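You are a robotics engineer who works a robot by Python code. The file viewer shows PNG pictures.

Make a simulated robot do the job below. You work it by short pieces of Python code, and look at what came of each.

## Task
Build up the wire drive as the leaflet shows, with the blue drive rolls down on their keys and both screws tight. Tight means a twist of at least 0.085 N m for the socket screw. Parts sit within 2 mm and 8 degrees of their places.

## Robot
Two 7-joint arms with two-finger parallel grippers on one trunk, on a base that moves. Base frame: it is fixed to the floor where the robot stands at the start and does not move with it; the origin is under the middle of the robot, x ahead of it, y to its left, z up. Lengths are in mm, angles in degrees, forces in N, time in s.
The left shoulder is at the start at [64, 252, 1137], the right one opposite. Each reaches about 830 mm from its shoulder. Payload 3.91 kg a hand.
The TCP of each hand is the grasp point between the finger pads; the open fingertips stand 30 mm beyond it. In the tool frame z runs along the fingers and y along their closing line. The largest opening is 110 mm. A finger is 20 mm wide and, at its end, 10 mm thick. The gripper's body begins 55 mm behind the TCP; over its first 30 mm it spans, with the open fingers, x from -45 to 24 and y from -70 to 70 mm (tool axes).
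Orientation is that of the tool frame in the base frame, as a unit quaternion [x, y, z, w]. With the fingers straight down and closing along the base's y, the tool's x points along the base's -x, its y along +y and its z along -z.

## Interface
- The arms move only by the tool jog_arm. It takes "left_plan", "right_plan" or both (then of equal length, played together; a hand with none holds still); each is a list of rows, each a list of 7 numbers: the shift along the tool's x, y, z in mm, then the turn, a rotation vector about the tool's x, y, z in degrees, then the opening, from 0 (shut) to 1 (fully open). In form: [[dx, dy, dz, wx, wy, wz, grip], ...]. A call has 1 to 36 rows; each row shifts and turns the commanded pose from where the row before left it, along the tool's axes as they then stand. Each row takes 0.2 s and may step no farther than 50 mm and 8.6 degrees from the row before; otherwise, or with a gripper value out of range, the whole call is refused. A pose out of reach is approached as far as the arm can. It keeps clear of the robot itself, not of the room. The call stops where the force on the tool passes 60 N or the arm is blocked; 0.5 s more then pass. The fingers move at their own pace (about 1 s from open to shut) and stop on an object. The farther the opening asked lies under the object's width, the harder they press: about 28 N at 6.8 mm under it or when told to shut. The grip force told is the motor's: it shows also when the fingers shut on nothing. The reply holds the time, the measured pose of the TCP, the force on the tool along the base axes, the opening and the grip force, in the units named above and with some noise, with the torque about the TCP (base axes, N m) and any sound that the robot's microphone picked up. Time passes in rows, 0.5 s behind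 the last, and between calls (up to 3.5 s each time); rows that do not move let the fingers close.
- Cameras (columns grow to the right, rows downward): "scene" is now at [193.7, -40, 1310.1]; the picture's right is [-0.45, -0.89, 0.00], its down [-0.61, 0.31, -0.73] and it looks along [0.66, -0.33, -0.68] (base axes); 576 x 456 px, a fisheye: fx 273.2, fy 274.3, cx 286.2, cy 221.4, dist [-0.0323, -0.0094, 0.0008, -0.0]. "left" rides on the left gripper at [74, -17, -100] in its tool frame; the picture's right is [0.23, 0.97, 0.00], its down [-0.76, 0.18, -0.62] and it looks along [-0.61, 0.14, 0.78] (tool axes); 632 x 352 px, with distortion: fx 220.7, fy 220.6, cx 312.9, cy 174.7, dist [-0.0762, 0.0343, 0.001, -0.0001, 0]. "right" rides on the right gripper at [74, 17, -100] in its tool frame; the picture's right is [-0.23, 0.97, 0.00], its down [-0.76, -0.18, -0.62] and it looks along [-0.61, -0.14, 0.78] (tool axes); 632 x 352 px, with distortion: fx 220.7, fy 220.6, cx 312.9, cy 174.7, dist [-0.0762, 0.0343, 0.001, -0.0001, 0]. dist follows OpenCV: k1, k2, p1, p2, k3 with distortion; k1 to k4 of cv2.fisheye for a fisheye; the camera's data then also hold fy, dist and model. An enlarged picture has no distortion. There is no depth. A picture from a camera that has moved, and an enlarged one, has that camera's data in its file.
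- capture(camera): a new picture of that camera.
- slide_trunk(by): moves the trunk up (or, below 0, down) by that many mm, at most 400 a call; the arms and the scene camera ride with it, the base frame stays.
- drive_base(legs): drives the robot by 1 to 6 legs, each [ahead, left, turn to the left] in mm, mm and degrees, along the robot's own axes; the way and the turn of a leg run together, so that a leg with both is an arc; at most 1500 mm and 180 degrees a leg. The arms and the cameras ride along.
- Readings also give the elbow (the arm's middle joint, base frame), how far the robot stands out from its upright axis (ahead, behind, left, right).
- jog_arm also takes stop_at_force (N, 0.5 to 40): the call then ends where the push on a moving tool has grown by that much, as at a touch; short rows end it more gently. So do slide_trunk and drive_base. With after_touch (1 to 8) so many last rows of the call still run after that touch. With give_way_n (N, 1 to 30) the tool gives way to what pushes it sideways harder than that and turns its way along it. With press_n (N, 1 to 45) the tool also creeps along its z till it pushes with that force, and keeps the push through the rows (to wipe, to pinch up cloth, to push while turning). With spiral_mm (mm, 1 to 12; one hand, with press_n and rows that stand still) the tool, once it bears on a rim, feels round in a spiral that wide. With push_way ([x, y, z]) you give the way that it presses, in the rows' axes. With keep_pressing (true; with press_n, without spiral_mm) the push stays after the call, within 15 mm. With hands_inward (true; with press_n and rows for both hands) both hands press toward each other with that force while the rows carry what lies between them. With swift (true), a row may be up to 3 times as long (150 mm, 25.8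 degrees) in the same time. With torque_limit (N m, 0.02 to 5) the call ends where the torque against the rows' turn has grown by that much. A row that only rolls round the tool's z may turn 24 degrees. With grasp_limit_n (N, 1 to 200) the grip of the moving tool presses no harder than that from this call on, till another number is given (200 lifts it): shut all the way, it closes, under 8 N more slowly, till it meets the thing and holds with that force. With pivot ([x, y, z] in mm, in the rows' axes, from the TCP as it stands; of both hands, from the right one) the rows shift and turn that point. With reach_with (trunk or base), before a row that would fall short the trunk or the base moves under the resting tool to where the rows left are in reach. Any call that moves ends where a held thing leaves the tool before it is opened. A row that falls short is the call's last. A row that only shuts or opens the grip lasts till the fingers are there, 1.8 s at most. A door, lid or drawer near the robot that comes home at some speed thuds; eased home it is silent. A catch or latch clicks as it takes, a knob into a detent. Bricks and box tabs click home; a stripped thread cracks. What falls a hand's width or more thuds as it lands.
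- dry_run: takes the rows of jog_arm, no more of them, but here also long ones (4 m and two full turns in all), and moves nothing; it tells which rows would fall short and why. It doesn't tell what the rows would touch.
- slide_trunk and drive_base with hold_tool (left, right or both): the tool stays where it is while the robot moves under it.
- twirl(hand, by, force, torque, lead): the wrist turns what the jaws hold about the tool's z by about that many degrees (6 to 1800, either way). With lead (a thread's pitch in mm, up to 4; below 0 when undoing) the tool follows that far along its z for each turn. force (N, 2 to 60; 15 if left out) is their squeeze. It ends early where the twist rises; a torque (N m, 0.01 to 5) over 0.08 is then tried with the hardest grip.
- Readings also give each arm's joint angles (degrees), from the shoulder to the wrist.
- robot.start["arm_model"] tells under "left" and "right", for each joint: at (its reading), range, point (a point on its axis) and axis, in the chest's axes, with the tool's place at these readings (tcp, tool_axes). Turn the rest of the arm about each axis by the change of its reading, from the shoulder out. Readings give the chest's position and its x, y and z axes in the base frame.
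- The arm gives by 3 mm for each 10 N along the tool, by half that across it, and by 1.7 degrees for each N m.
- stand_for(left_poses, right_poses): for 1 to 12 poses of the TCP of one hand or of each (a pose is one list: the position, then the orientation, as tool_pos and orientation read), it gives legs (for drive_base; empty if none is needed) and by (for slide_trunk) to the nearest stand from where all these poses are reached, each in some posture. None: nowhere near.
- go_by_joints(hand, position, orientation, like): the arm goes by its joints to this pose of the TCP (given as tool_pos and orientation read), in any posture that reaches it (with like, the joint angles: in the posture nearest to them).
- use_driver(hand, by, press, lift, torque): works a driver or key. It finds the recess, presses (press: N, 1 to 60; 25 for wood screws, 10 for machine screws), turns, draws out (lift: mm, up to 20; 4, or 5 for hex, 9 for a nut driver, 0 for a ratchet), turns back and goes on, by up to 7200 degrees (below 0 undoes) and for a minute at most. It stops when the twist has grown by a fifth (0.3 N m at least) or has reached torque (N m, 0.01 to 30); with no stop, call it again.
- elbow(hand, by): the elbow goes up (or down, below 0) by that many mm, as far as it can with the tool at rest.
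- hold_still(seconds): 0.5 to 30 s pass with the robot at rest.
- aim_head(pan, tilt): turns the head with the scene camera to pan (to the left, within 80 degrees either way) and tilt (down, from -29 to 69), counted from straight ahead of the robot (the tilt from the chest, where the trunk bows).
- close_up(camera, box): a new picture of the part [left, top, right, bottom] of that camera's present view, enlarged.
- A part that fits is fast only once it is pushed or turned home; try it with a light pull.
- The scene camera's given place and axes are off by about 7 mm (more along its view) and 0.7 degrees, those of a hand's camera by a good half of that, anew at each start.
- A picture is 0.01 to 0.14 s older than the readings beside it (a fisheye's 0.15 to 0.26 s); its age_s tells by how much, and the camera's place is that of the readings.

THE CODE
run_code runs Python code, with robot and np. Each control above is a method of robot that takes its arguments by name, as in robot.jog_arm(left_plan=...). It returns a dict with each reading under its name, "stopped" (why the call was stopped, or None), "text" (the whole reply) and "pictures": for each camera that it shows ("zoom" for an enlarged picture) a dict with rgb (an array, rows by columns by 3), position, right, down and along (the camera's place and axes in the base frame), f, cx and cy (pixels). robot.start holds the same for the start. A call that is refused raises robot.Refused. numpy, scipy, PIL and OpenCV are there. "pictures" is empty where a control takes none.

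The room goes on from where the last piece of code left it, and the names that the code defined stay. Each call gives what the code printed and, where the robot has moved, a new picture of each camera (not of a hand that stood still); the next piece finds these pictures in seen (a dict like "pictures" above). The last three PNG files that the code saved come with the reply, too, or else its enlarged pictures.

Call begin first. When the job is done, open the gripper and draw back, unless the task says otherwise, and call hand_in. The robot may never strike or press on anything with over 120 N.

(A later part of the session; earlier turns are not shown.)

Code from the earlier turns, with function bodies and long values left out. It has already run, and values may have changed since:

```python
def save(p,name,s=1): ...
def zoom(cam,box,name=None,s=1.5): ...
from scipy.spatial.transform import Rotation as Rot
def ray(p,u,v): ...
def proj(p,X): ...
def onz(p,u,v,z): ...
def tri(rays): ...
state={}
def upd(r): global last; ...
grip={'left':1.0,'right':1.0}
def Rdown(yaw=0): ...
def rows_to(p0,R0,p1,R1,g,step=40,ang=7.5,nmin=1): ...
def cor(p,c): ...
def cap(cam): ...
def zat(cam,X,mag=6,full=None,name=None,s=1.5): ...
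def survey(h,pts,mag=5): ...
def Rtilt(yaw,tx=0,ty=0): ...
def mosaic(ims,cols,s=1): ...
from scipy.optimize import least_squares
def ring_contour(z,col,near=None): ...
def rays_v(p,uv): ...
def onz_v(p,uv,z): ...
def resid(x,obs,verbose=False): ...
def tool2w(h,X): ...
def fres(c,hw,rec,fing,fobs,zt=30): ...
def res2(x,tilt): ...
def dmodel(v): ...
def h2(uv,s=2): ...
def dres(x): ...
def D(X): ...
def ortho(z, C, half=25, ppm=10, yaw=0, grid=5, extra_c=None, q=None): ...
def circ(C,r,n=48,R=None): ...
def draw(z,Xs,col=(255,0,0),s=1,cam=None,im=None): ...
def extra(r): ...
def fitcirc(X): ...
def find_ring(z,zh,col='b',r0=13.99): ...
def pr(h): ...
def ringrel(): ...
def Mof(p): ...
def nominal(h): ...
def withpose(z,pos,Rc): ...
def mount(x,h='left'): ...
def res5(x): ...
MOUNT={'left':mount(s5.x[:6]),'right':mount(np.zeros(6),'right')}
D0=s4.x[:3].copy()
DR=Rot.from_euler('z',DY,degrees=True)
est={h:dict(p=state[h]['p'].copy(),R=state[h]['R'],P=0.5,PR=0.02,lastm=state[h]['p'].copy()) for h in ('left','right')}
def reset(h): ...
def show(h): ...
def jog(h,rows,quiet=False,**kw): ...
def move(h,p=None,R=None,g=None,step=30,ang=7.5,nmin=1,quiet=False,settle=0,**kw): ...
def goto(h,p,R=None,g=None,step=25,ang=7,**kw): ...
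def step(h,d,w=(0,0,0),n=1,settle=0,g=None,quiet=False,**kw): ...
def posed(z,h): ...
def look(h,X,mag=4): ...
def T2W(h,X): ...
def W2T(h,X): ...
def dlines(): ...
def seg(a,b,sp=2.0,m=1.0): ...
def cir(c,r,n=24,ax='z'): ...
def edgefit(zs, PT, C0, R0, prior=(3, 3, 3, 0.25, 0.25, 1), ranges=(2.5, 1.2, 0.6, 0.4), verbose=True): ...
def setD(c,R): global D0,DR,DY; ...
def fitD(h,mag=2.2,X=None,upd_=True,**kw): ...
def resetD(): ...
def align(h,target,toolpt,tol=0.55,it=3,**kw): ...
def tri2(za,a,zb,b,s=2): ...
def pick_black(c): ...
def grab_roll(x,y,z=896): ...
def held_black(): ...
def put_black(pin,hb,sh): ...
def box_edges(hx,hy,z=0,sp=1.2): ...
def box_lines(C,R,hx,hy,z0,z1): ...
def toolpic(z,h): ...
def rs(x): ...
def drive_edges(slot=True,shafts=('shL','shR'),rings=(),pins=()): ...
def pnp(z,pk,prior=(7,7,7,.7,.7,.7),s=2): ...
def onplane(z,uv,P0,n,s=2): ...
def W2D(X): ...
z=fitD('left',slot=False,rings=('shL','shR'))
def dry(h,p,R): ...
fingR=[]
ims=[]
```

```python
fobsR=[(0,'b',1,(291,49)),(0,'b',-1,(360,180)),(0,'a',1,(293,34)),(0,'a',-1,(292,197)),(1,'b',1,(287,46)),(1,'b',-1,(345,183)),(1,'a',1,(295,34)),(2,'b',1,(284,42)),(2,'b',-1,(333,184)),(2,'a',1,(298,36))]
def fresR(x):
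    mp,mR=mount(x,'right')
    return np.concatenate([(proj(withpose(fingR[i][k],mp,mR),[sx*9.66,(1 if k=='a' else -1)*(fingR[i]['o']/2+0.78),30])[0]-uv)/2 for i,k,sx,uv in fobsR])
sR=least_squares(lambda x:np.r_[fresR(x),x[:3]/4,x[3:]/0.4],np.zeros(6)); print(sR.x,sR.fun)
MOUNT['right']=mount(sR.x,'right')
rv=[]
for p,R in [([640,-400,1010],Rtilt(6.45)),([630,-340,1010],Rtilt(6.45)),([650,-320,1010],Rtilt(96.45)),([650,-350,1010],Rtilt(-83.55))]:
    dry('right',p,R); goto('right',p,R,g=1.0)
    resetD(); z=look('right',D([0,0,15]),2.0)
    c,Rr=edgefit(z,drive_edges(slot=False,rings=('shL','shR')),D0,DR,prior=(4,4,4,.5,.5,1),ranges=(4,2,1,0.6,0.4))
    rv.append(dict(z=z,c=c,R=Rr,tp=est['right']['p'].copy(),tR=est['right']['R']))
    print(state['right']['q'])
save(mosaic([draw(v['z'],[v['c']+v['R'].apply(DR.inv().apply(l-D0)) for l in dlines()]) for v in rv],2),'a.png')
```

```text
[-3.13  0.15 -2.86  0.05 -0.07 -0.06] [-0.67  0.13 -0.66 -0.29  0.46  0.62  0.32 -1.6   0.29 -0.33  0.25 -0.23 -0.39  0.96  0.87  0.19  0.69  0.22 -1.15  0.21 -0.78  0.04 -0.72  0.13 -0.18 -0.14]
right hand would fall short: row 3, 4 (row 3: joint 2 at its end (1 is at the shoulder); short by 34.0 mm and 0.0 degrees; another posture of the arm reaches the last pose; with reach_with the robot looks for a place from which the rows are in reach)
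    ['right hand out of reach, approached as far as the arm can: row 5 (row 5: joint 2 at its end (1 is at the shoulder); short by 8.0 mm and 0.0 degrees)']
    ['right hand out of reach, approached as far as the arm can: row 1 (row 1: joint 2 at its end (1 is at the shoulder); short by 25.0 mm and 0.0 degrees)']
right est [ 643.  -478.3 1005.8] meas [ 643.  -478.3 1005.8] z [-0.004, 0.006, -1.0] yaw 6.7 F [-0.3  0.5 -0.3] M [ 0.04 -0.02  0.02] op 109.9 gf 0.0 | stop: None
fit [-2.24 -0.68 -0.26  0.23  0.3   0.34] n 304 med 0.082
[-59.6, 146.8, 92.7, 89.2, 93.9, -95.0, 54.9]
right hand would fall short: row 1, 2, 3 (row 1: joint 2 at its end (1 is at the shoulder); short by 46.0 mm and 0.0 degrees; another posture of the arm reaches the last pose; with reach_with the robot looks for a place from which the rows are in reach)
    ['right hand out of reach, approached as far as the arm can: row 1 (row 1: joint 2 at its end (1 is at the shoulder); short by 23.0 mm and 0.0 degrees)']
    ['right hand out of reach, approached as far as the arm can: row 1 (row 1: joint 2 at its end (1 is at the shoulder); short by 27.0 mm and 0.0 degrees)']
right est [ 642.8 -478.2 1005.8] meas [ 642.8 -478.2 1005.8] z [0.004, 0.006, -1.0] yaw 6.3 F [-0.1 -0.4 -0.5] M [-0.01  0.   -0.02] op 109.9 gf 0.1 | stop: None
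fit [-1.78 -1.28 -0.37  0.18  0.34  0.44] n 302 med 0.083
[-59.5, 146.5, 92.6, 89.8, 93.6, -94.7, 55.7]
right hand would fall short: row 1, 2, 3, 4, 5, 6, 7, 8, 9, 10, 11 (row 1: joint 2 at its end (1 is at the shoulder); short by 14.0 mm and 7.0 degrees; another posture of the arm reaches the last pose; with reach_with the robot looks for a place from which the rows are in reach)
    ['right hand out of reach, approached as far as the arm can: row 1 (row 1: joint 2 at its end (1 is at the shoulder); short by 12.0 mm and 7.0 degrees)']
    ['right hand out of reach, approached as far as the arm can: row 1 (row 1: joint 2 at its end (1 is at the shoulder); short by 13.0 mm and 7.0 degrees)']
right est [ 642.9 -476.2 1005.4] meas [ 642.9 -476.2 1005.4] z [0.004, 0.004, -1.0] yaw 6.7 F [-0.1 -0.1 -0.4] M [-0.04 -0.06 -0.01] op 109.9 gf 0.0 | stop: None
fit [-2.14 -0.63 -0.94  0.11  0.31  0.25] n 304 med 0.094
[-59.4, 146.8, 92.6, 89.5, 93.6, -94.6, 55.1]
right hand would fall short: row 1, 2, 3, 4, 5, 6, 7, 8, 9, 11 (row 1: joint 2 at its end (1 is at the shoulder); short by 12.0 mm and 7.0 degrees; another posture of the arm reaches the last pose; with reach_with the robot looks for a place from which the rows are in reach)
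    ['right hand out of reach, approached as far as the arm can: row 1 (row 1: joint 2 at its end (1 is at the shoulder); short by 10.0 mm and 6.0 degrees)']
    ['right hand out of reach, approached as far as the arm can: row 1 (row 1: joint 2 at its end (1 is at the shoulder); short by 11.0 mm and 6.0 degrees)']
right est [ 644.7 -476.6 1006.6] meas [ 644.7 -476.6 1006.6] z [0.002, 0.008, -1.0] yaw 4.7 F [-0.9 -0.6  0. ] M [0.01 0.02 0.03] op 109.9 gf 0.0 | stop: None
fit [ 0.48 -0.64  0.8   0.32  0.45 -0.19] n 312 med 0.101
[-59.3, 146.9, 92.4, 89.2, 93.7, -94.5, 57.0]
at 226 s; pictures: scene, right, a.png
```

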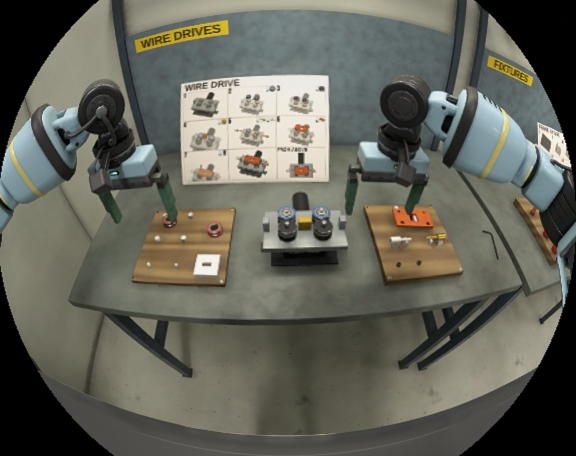

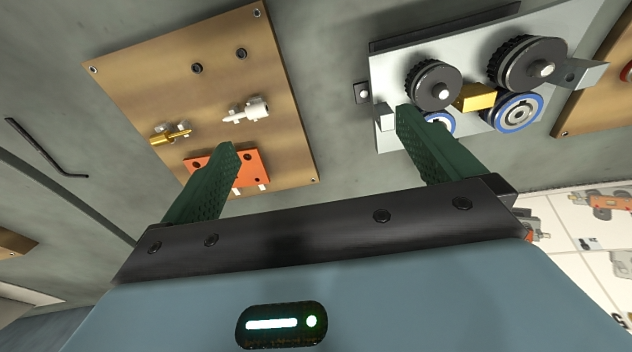

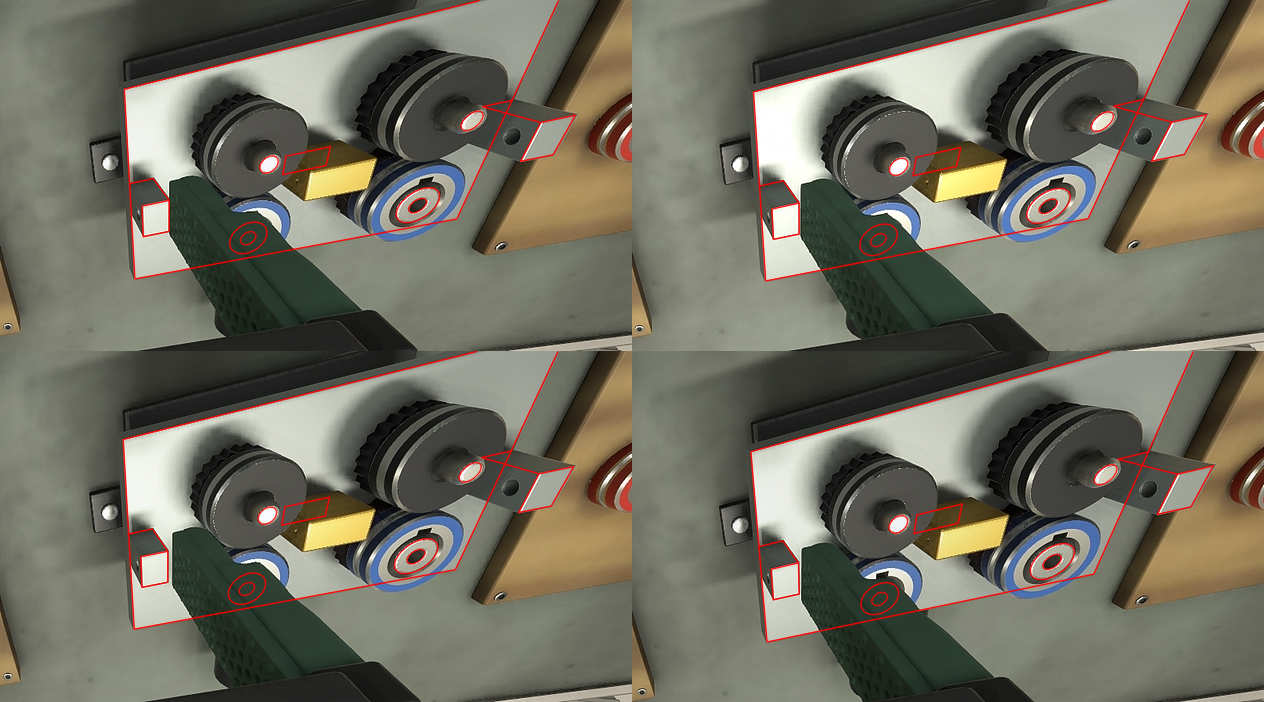

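```python
goto('right',[620,-600,1080],Rtilt(6.45))
goto('right',[480,-720,1170],Rtilt(6.45))
print(state['right']['q'],state['right']['el'])
try:
    r=upd(robot.go_by_joints(hand='right',position=[480,-720,1170],orientation=[float(a) for a in Rtilt(6.45).as_quat()],like=[140,55,-90,105,100,-100,50]))
    reset('right'); show('right'); print(state['right']['q'],state['right']['el'],extra(r))
except robot.Refused as e: print('refused',e)
```

```text
right est [ 619.39 -599.56 1080.48] meas [ 618.5 -598.9 1081.2] z [-0.002, 0.002, -1.0] yaw 6.3 F [0.6 1.2 0.1] M [ 0.02  0.01 -0.01] op 109.9 gf 0.1 | stop: None
right est [ 480.04 -720.41 1170.  ] meas [ 480.1 -721.  1170. ] z [0.0, -0.001, -1.0] yaw 6.4 F [ 0.2 -0.4 -0.2] M [ 0.02  0.01 -0.02] op 109.9 gf 0.0 | stop: None
[-11.2, 105.8, 72.3, 113.2, 116.5, -114.0, 41.5] [276.5, -906.5, 1222.8]
right est [ 479.6 -720.6 1171.5] meas [ 479.6 -720.6 1171.5] z [-0.006, -0.002, -1.0] yaw 6.4 F [ 0.6 -0.5  0.4] M [ 0.03 -0.04 -0.01] op 109.9 gf 0.0 | stop: None
[163.4, 74.3, -101.7, 113.1, 116.0, -115.4, 42.3] [282.5, -905.8, 1217.8] []
at 239 s; pictures: scene, right
```

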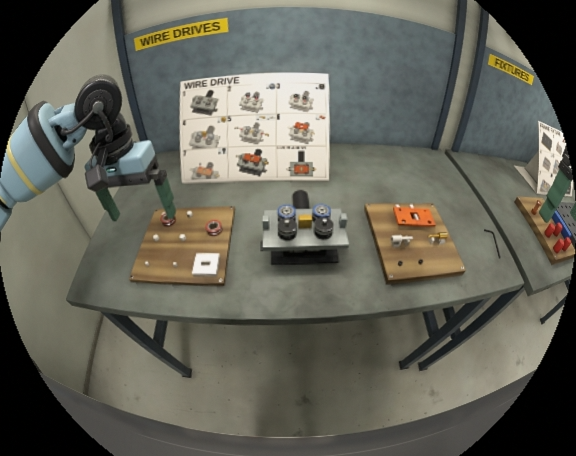

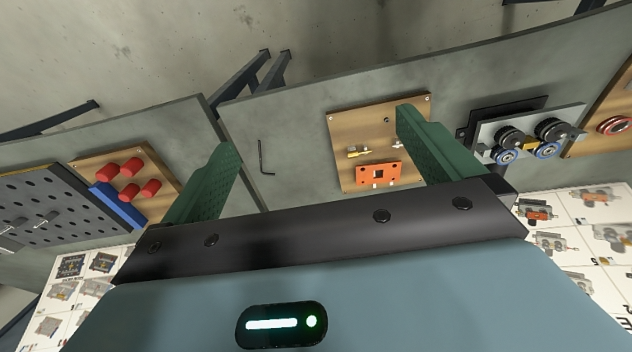

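```python
def reach(h,p,R):
    s=est[h]
    rows=rows_to(s['p'],s['R'],p,R,grip[h],step=49,ang=8.5)
    if len(rows)>36: rows=rows_to(s['p'],s['R'],p,R,grip[h],step=200,ang=30)
    t=robot.dry_run(**{h+'_plan':rows})['text']
    ok='every row is in reach' in t
    if not ok: print(t)
    return ok
rv=[]
for p,R in [([620,-560,1040],Rtilt(6.45)),([630,-340,1010],Rtilt(6.45)),([650,-320,1010],Rtilt(96.45)),([650,-350,1010],Rtilt(0)),([650,-350,1010],Rtilt(-83.55))]:
    if not reach('right',p,R): break
    goto('right',p,R,g=1.0)
    print(state['right']['q'])
    if p[1]<-500: continue
    resetD(); z=look('right',D([0,0,15]),2.0)
    c,Rr=edgefit(z,drive_edges(slot=False,rings=('shL','shR')),D0,DR,prior=(4,4,4,.5,.5,1),ranges=(4,2,1,0.6,0.4))
    rv.append(dict(z=z,c=c,R=Rr,tp=est['right']['p'].copy(),tR=est['right']['R']))
save(mosaic([draw(v['z'],[v['c']+v['R'].apply(DR.inv().apply(l-D0)) for l in dlines()]) for v in rv],2),'a.png')
```

```text
right est [ 620.36 -560.4  1040.  ] meas [ 620.8 -560.9 1040. ] z [0.002, 0.002, -1.0] yaw 6.5 F [ 0.2 -0.4  0. ] M [-0.03  0.01  0.01] op 109.9 gf 0.2 | stop: None
[138.7, 45.7, -104.4, 98.3, 105.3, -89.1, 49.4]
right est [ 630.3  -339.2  1010.25] meas [ 630.7 -338.1 1010.6] z [0.001, -0.002, -1.0] yaw 6.6 F [-0.2  0.4  0. ] M [ 0.    0.   -0.03] op 109.9 gf 0.1 | stop: None
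[133.5, 11.8, -103.0, 77.5, 107.6, -84.6, 61.5]
fit [-0.61  0.09 -0.76  0.09  0.28 -0.08] n 354 med 0.096
right est [ 649.88 -320.12 1010.41] meas [ 649.7 -320.3 1011. ] z [-0.001, -0.001, -1.0] yaw 96.5 F [0.  0.3 0.3] M [ 0.01 -0.03  0.02] op 109.9 gf 0.1 | stop: None
[129.8, 7.6, -97.5, 68.5, 103.5, -89.3, -31.3]
fit [ 0.76  0.08 -0.13 -0.27 -0.2   0.11] n 337 med 0.072
right est [ 649.87 -349.79 1009.28] meas [ 649.7 -349.5 1008.3] z [-0.001, 0.001, -1.0] yaw 0.1 F [ 0.5 -0.8 -0.2] M [0.01 0.03 0.01] op 109.9 gf 0.1 | stop: None
[130.6, 11.8, -102.4, 72.8, 106.2, -85.3, 64.0]
fit [-1.12 -0.2  -0.51  0.09 -0.02  0.12] n 379 med 0.071
right est [ 650.04 -349.69 1010.  ] meas [ 650.1 -349.2 1010. ] z [0.0, -0.001, -1.0] yaw -83.4 F [0.5 0.1 0.3] M [-0.02  0.    0.01] op 109.9 gf 0.0 | stop: None
[132.2, 10.9, -107.7, 72.7, 109.9, -81.6, 146.3]
fit [ 0.4   1.09 -0.2   0.27 -0.14  0.2 ] n 349 med 0.092
at 255 s; pictures: scene, right, a.png
```

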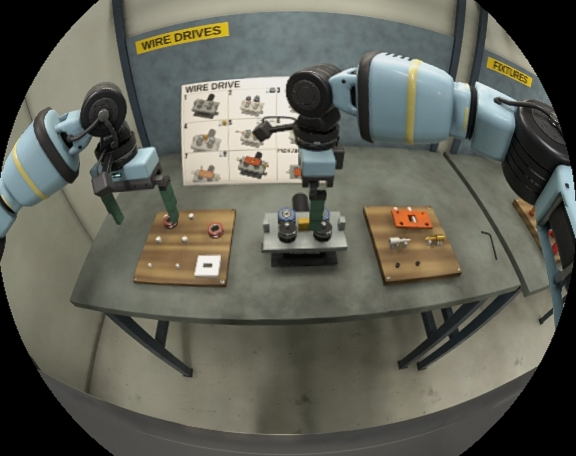

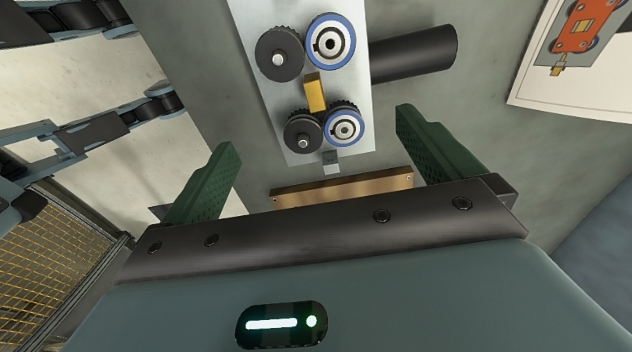

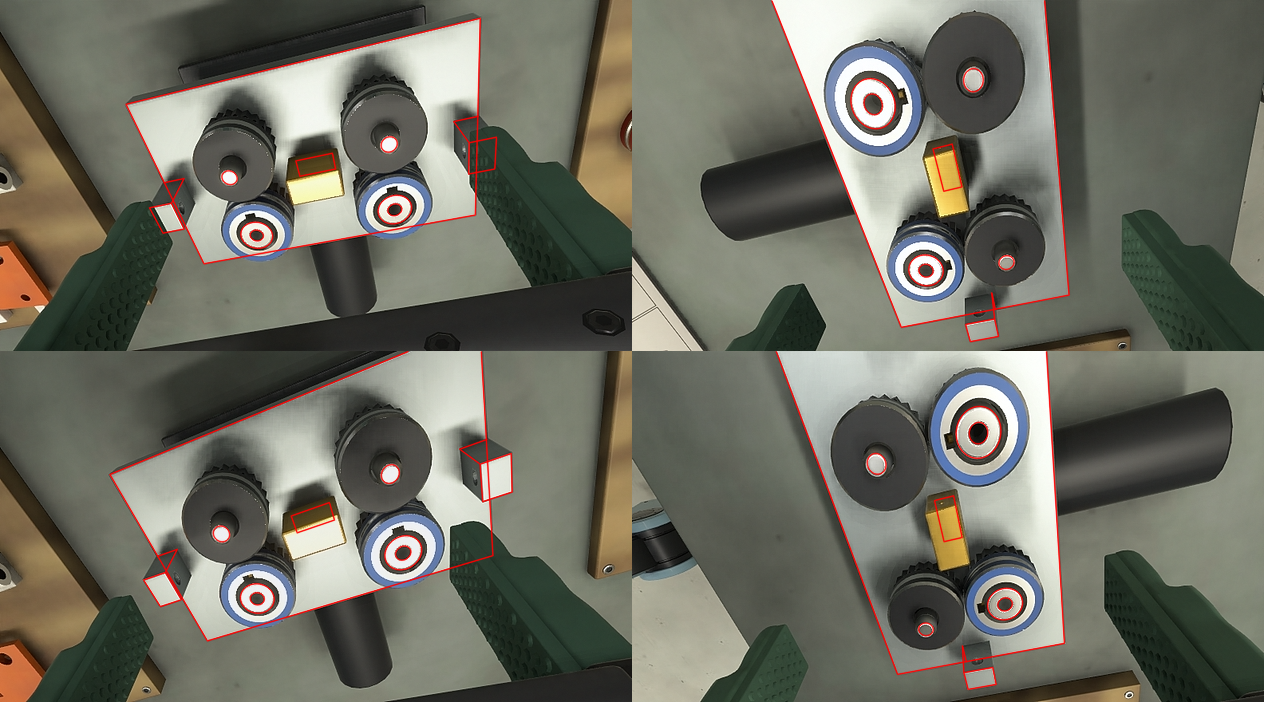

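```python
resetD()
def resRR(x):
    mp,mR=mount(x[:6],'right'); out=[fresR(x[:6]),x[:3]/4,x[3:6]/0.4,x[6:9]/0.5]
    for v in rv:
        Rc=Mof(v['z']); pc=Rc.inv().apply(v['c']-v['z']['position']); Rr=Rc.inv()*v['R']
        pw=v['tp']+v['tR'].apply(mp+mR.apply(pc)); Rw=v['tR']*mR*Rr
        out+=[(pw-D0-x[6:9])/0.6,np.degrees((Rw*DR.inv()).as_rotvec())/0.13]
    return np.concatenate(out)
s6=least_squares(resRR,np.r_[sR.x,0,0,0]); print(s6.x,s6.cost,s6.fun[-24:].reshape(-1,6))
MOUNT['right']=mount(s6.x[:6],'right')
move('right',[650,-480,1020],Rtilt(0),quiet=True)
TC=np.array([650,-590,890.])
tv=[]
for p,R in [([680,-590,965],Rtilt(6.45)),([600,-590,970],Rtilt(6.45,0,-10))]:
    assert reach('right',p,R); goto('right',p,R,g=1.0)
    tv.append(look('right',TC,2.3))
save(tv[0],'a.png',2); save(tv[1],'b.png',2)
```

```text
[-2.71  0.37 -2.55 -0.17 -0.12  0.    0.01  0.18 -0.33] 13.86020640289159 [[-0.51 -0.21 -0.64  0.49  0.46 -1.18]
 [ 1.22  0.35  0.15 -0.4  -1.74  0.3 ]
 [-1.35 -0.7  -0.37  0.34 -1.8   0.34]
 [ 0.67  0.99  0.07  0.37 -0.91  1.01]]
right est [ 679.77 -590.16  964.84] meas [ 679.4 -590.4  964.6] z [-0.0, 0.001, -1.0] yaw 6.5 F [ 0.3 -0.7 -0.1] M [0.03 0.02 0.03] op 109.9 gf 0.1 | stop: None
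right est [ 600. -590.  970.] meas [ 600.2 -589.7  970. ] z [0.173, 0.02, -0.985] yaw 6.4 F [ 0.5  0.3 -0.7] M [-0.06 -0.02 -0.02] op 109.9 gf 0.1 | stop: None
at 262 s; pictures: scene, right, a.png, b.png
```

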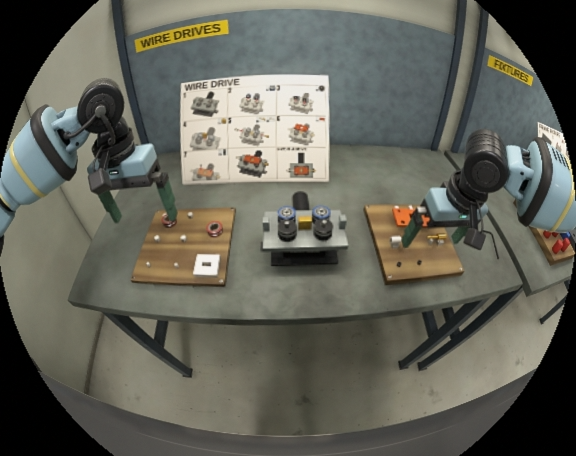

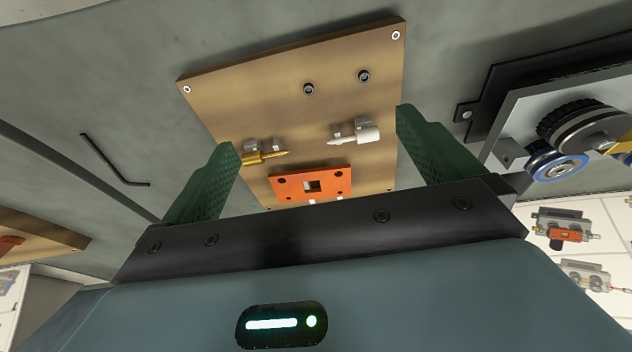

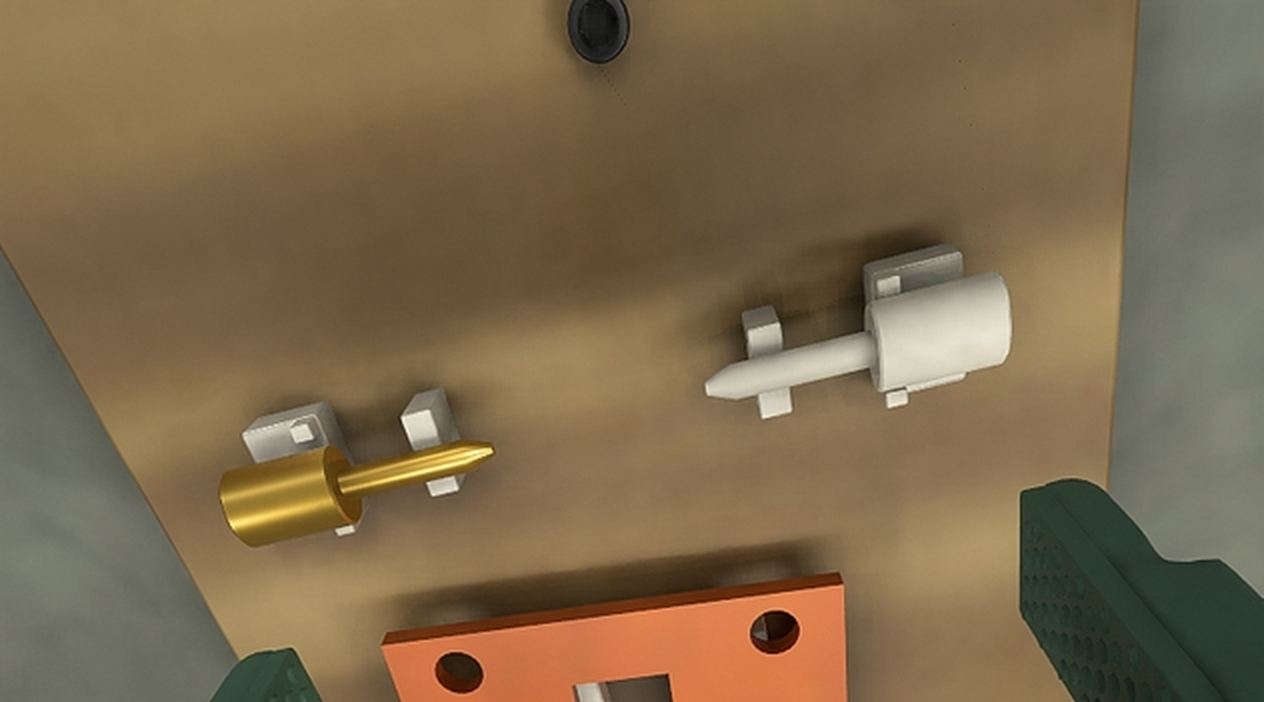

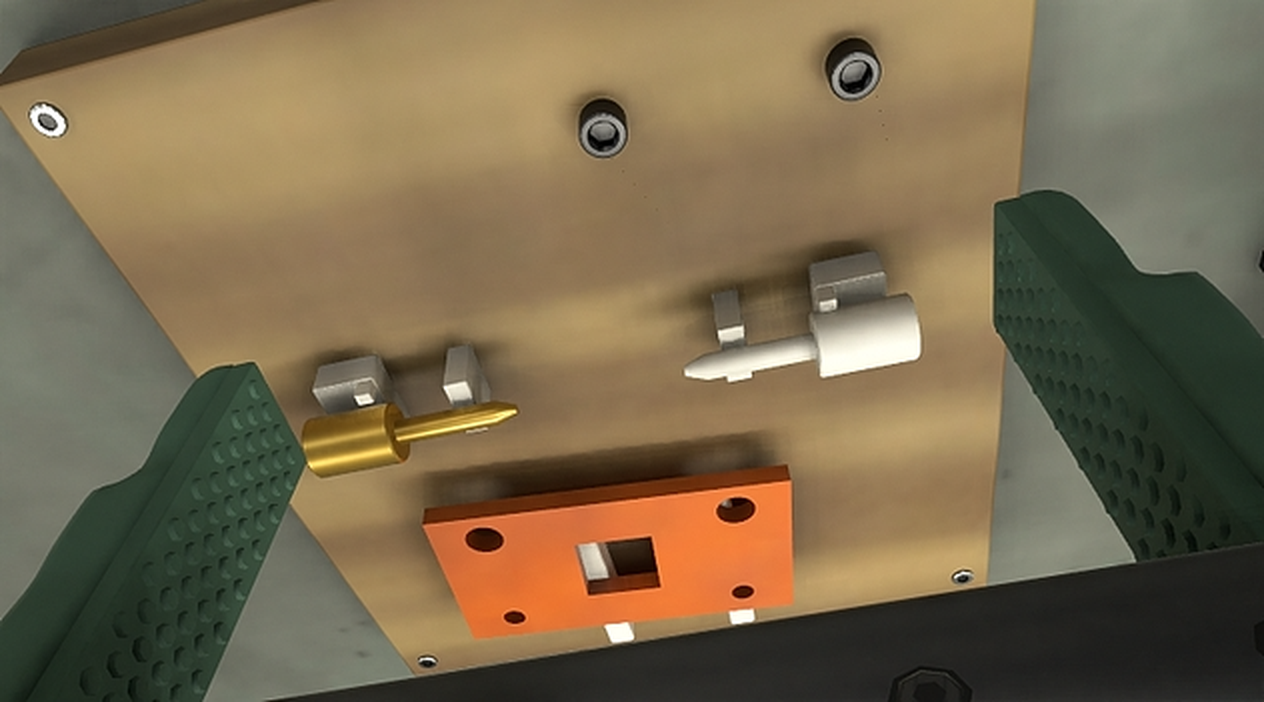

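```python
G={}
for n,a,b in [('wtip',(706,389),(685,372)),('btip',(494,450),(518,411)),('wneck',(871,349),(814,346)),('bneck',(343,484),(400,431)),('screwR',(599,25),(603,133)),('cFL',(845,586),(792,481)),('cFR',(383,645),(422,524)),('hFL',(775,632),(735,509)),('hFR',(459,672),(484,539)),('wpostF',(888,287),(827,303)),('bpostF',(303,432),(365,398)),('wsadF',(762,334),(731,333))]:
    G[n]=tri2(tv[0],a,tv[1],b); print(n,G[n])
save(look('right',G['wneck'][0],6),'a.png',2)
save(look('right',G['bneck'][0],6),'b.png',2)
save(look('scene',G['wneck'][0],12),'c.png',1.5)
```

```text
wtip (array([ 658.86, -578.14,  886.13]), [0.22, 0.22])
btip (array([ 665.32, -618.47,  885.97]), [0.09, 0.09])
wneck (array([ 655.43, -548.73,  886.15]), [0.21, 0.21])
bneck (array([ 668.73, -648.65,  884.86]), [0.37, 0.37])
screwR (array([ 605.93, -590.17,  873.09]), [0.14, 0.14])
cFL (array([ 701.76, -552.55,  884.2 ]), [0.21, 0.21])
cFR (array([ 705.4 , -652.77,  882.54]), [0.22, 0.22])
hFL (array([ 711.27, -567.53,  883.6 ]), [0.38, 0.38])
hFR (array([ 713.68, -637.55,  883.07]), [0.07, 0.07])
wpostF (array([ 646.61, -545.51,  882.63]), [0.28, 0.28])
bpostF (array([ 658.96, -654.2 ,  882.67]), [0.01, 0.01])
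wsadF (array([ 651.56, -567.23,  883.06]), [0.01, 0.01])
at 262 s; pictures: a.png, b.png, c.png
```

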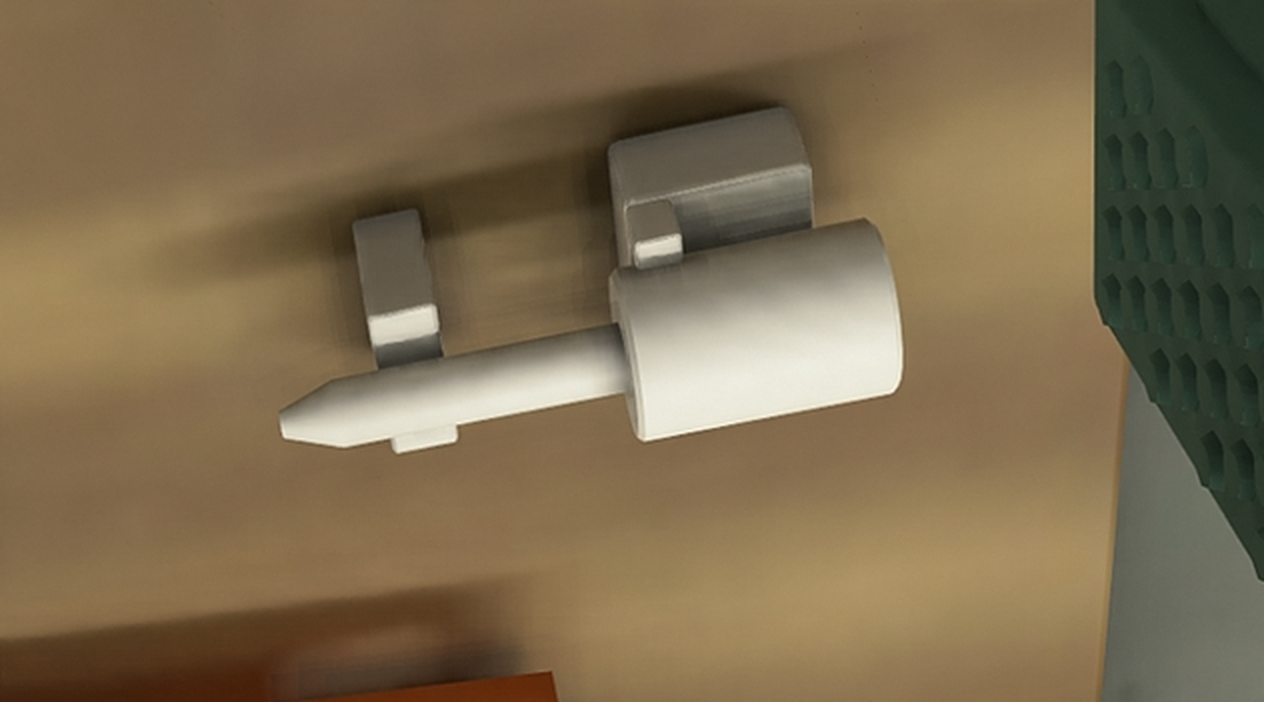

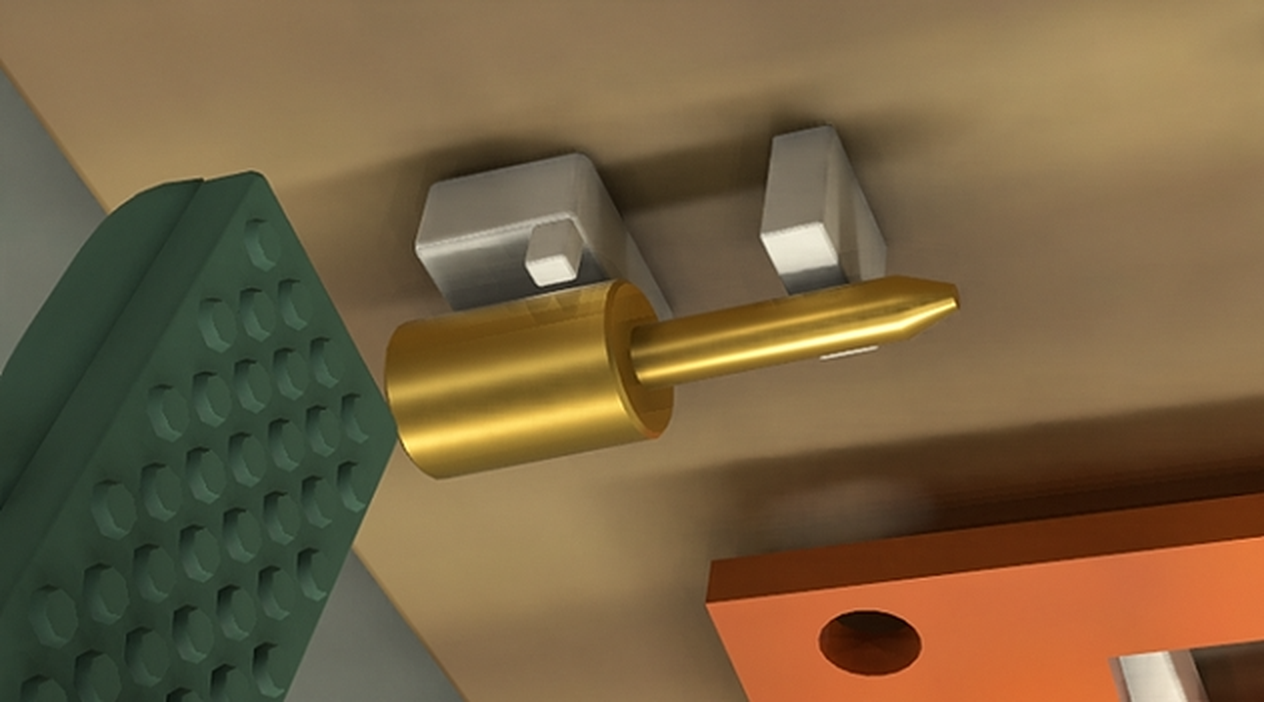

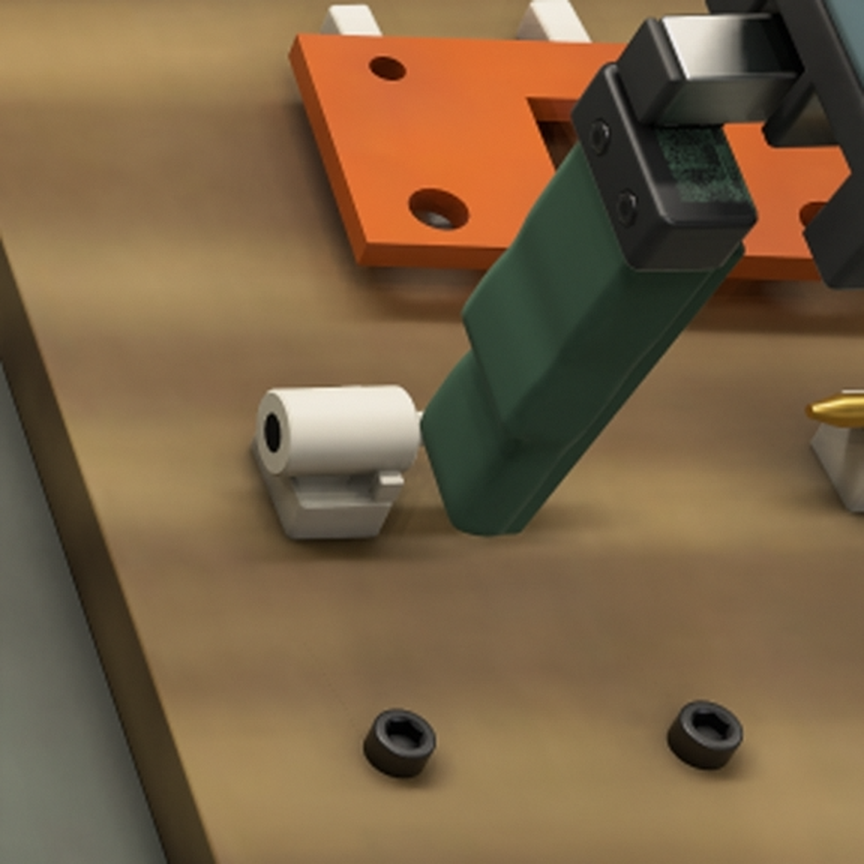

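```python
def tube_sil(z,N,a,hl=22,hr=7,sr=3,sl=24.5,tl=30,tr=1.2):
    # N neck, a unit vector toward the tip
    v=np.array(z['position'])-N; v-=a*(v@a); d=np.linalg.norm(v); v/=d; w=np.cross(a,v); L=[]
    for sg in (1,-1):
        o=lambda r: r*(sg*w*np.sqrt(1-(r/d)**2)+v*r/d)
        L.append(np.array([N-hl*a+o(hr),N+o(hr)])); L.append(np.array([N+o(sr),N+sl*a+o(sr),N+tl*a+o(tr)]))
    th=np.linspace(0,2*np.pi,40)[:,None]
    for s_,r in ((-hl,hr),(0,hr),(tl,tr)): L.append(N+s_*a+r*(np.cos(th)*v+np.sin(th)*w))
    return L
ey=DR.apply([0,1,0]); ex=DR.apply([1,0,0])
NW=np.array([655.43,-548.73,886.0]); Rw=Rtilt(96.45)
gp=NW+16*ey
move('right',[630,-570,990],Rtilt(6.45),quiet=True)
assert reach('right',[gp[0],gp[1],945],Rw)
move('right',[gp[0],gp[1],985],Rw,quiet=True)
goto('right',[gp[0],gp[1],940],Rw,g=0.3)
z=look('right',NW-4*ey,3.0); save(draw(z,tube_sil(z,NW,-ey),s=2),'a.png')
save(ortho(z,NW,35,10,6.45),'b.png')
save(draw(tv[0],tube_sil(tv[0],NW,-ey)+tube_sil(tv[0],np.array([668.7,-648.6,886]),ey),s=2),'c.png')
```

```text
right est [ 653.65 -533.01  940.45] meas [ 653.7 -533.4  941.4] z [-0.001, -0.001, -1.0] yaw 96.4 F [-0.6  0.1  0.3] M [ 0.02 -0.02 -0.02] op 33.1 gf 0.0 | stop: None
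at 267 s; pictures: scene, right, a.png, b.png, c.png
```

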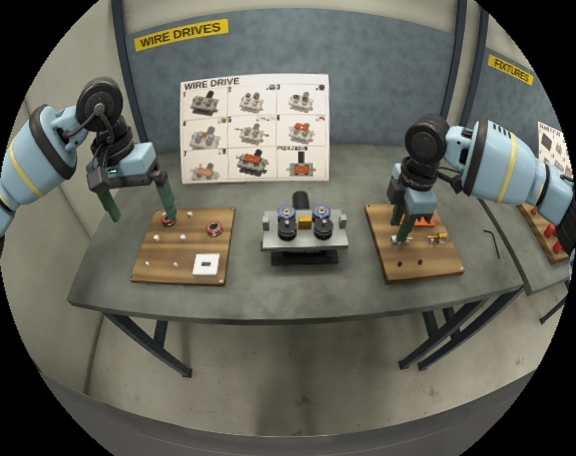

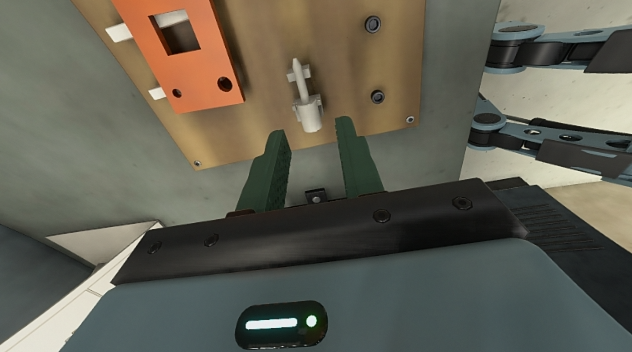

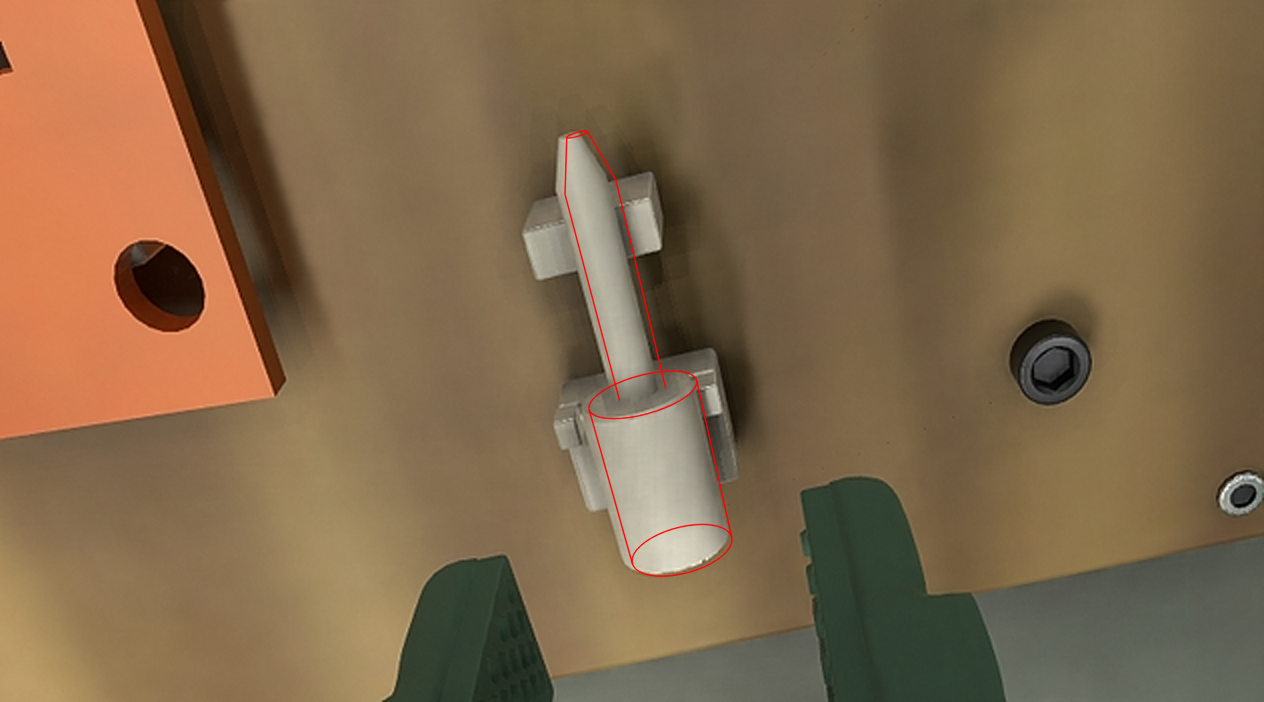

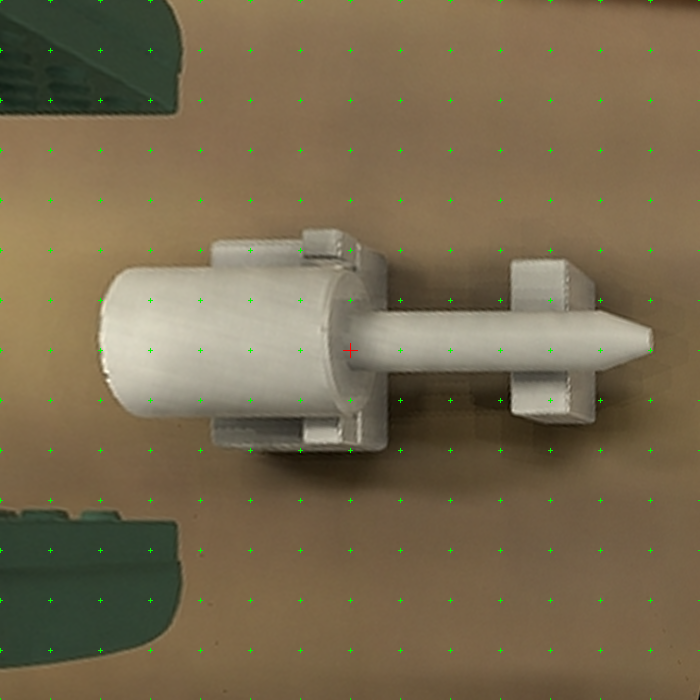

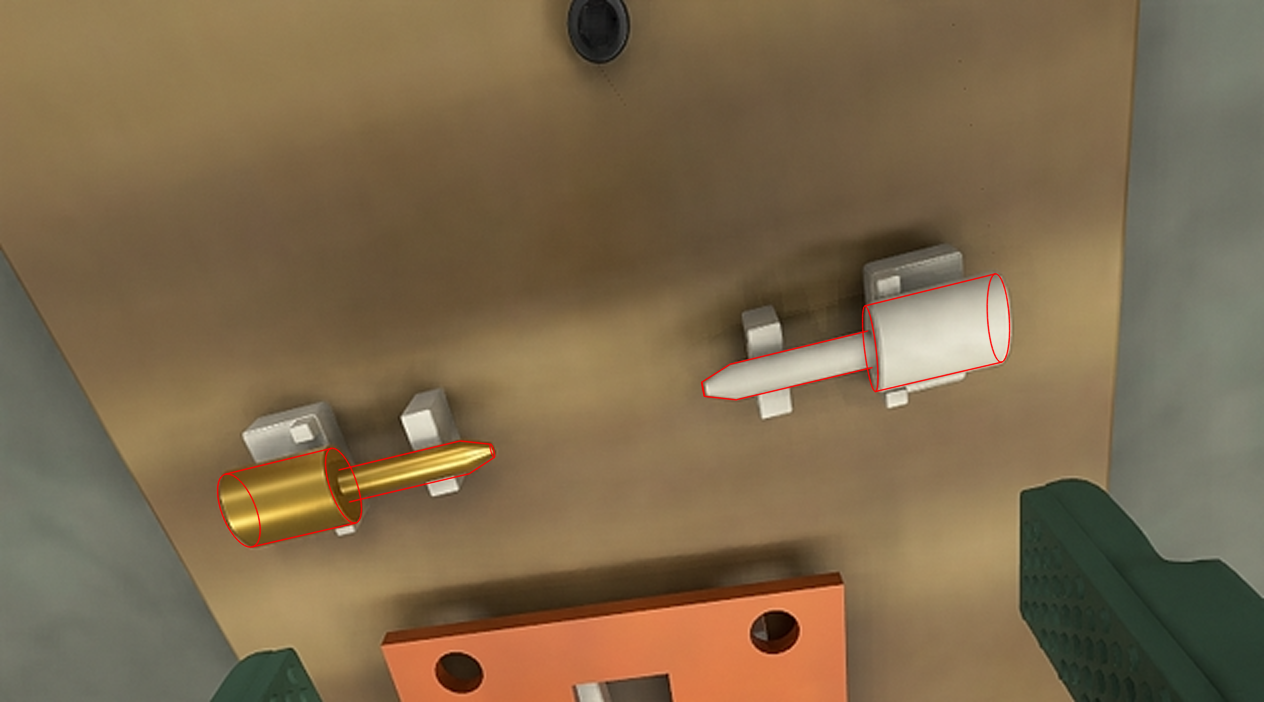

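```python
NW2=NW+0.85*ex; gp=NW2+16.5*ey
r=move('right',[gp[0],gp[1],911.3],Rw,g=0.23,step=8,stop_at_force=5)
assert not r['stopped']
z=look('right',NW2-4*ey,3.0); save(draw(z,tube_sil(z,NW2,-ey,hr=7.3),s=2),'a.png')
save(look('scene',NW2,12),'c.png',1.5)
```

```text
right est [ 654.39 -532.31  911.25] meas [ 654.3 -532.5  911.1] z [-0.0, -0.001, -1.0] yaw 96.4 F [-0.6 -0.4  0.9] M [0.03 0.03 0.03] op 24.9 gf 0.1 | stop: None
at 269 s; pictures: scene, right, a.png, c.png
```

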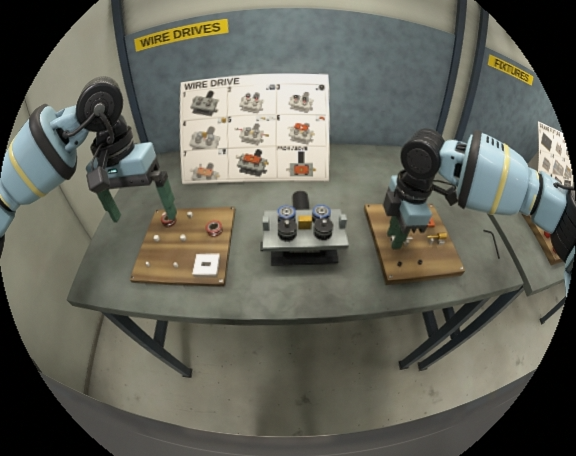

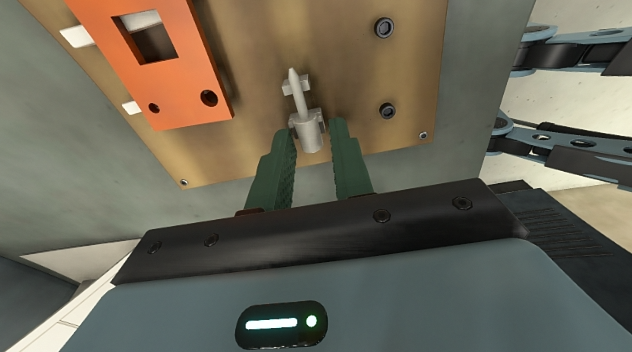

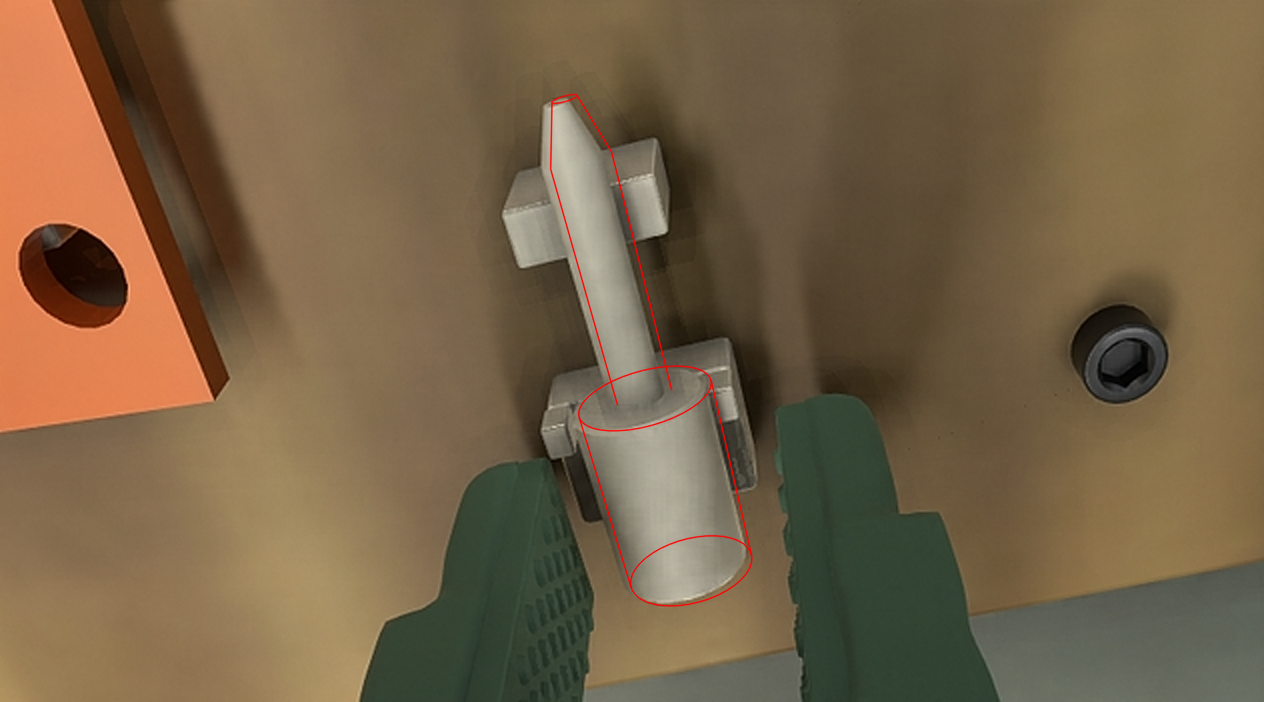

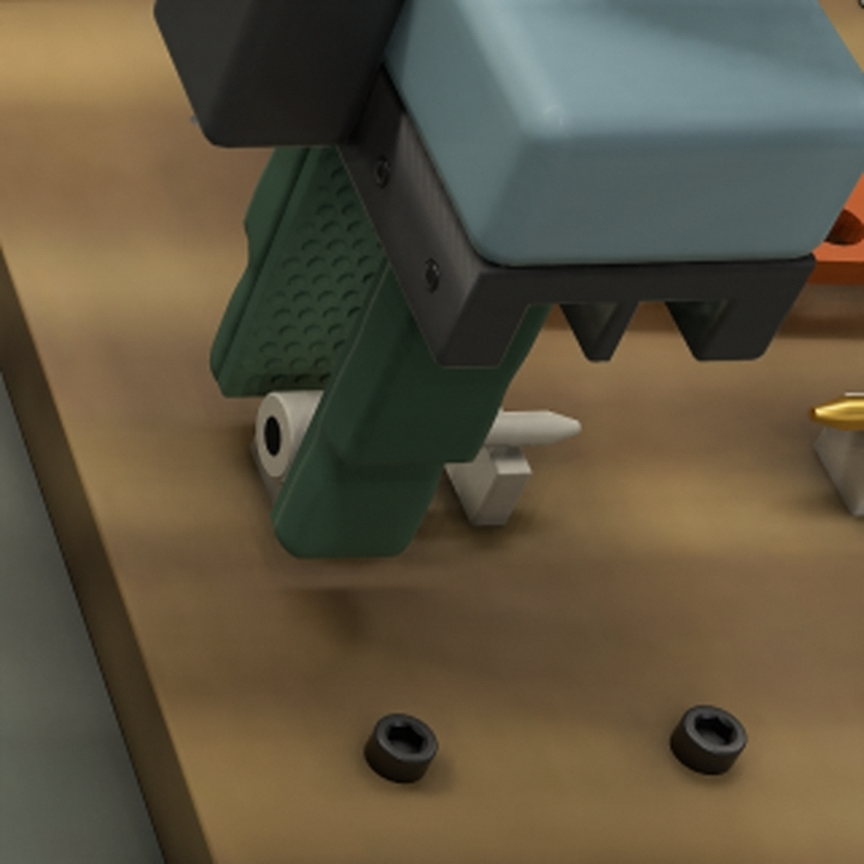

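```python
step('right',0.7*ex,quiet=True)
jog('right',[[0,0,0,0,0,0,0.0]]*3)
r=step('right',[0,0,20],n=10,stop_at_force=5,settle=2)
def tube_edges(z,N,a,sr,hr=7.35):
    L=tube_sil(z,N,a,hr=hr,sr=sr); E=[]
    for l in L[:4]:
        for p,q in zip(l[:-1],l[1:]): E.append(seg(p-N,q-N,0.8,0.8))
    v=np.array(z['position'])-N; v-=a*(v@a); v/=np.linalg.norm(v); w=np.cross(a,v)
    E.append(seg(30*a-0.8*w,30*a+0.8*w,0.3,0.1))
    th=np.radians(np.arange(-60,61,10))[:,None]
    E.append((-22*a+(hr-0.3)*(np.cos(th)*v+np.sin(th)*w),-np.sin(th)*v+np.cos(th)*w))
    return np.vstack([e[0] for e in E]),np.vstack([e[1] for e in E])
def held_tube(sr,N0=(16.5,0,25.3)):
    z=look('right',T2W('right',[20,0,25]),3.0); N=T2W('right',N0); a=est['right']['R'].apply([1,0,0])
    c,R=edgefit(z,tube_edges(z,N,a,sr),N,Rot.identity(),prior=(2,2,1,.3,.3,2),ranges=(1.5,0.8,0.5))
    save(draw(z,tube_sil(z,c,R.apply(a),hr=7.35,sr=sr),s=2),'a.png')
    print('neck',W2T('right',c),'tip',W2T('right',c+30*R.apply(a))); return W2T('right',c),W2T('right',c+30*R.apply(a))
nk,tp=held_tube(3)
```

```text
right est [ 654.66 -532.11  911.48] meas [ 653.5 -531.5  912.3] z [-0.001, -0.001, -1.0] yaw 96.3 F [-0.19  0.09 -0.16] M [-0.01  0.    0.01] op 13.3 gf 27.5 | stop: None
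right est [ 655.08 -532.03  931.24] meas [ 656.7 -531.7  930.3] z [-0.001, -0.001, -1.0] yaw 96.3 F [-0.35  0.37 -0.39] M [-0.04 -0.01  0.02] op 13.3 gf 27.9 | stop: None
fit [ 0.07 -0.04 -0.21 -0.02 -0.    0.33] n 95 med 0.035
neck [16.54 -0.07 25.51] tip [46.54 -0.24 25.5 ]
at 273 s; pictures: scene, right, a.png
```

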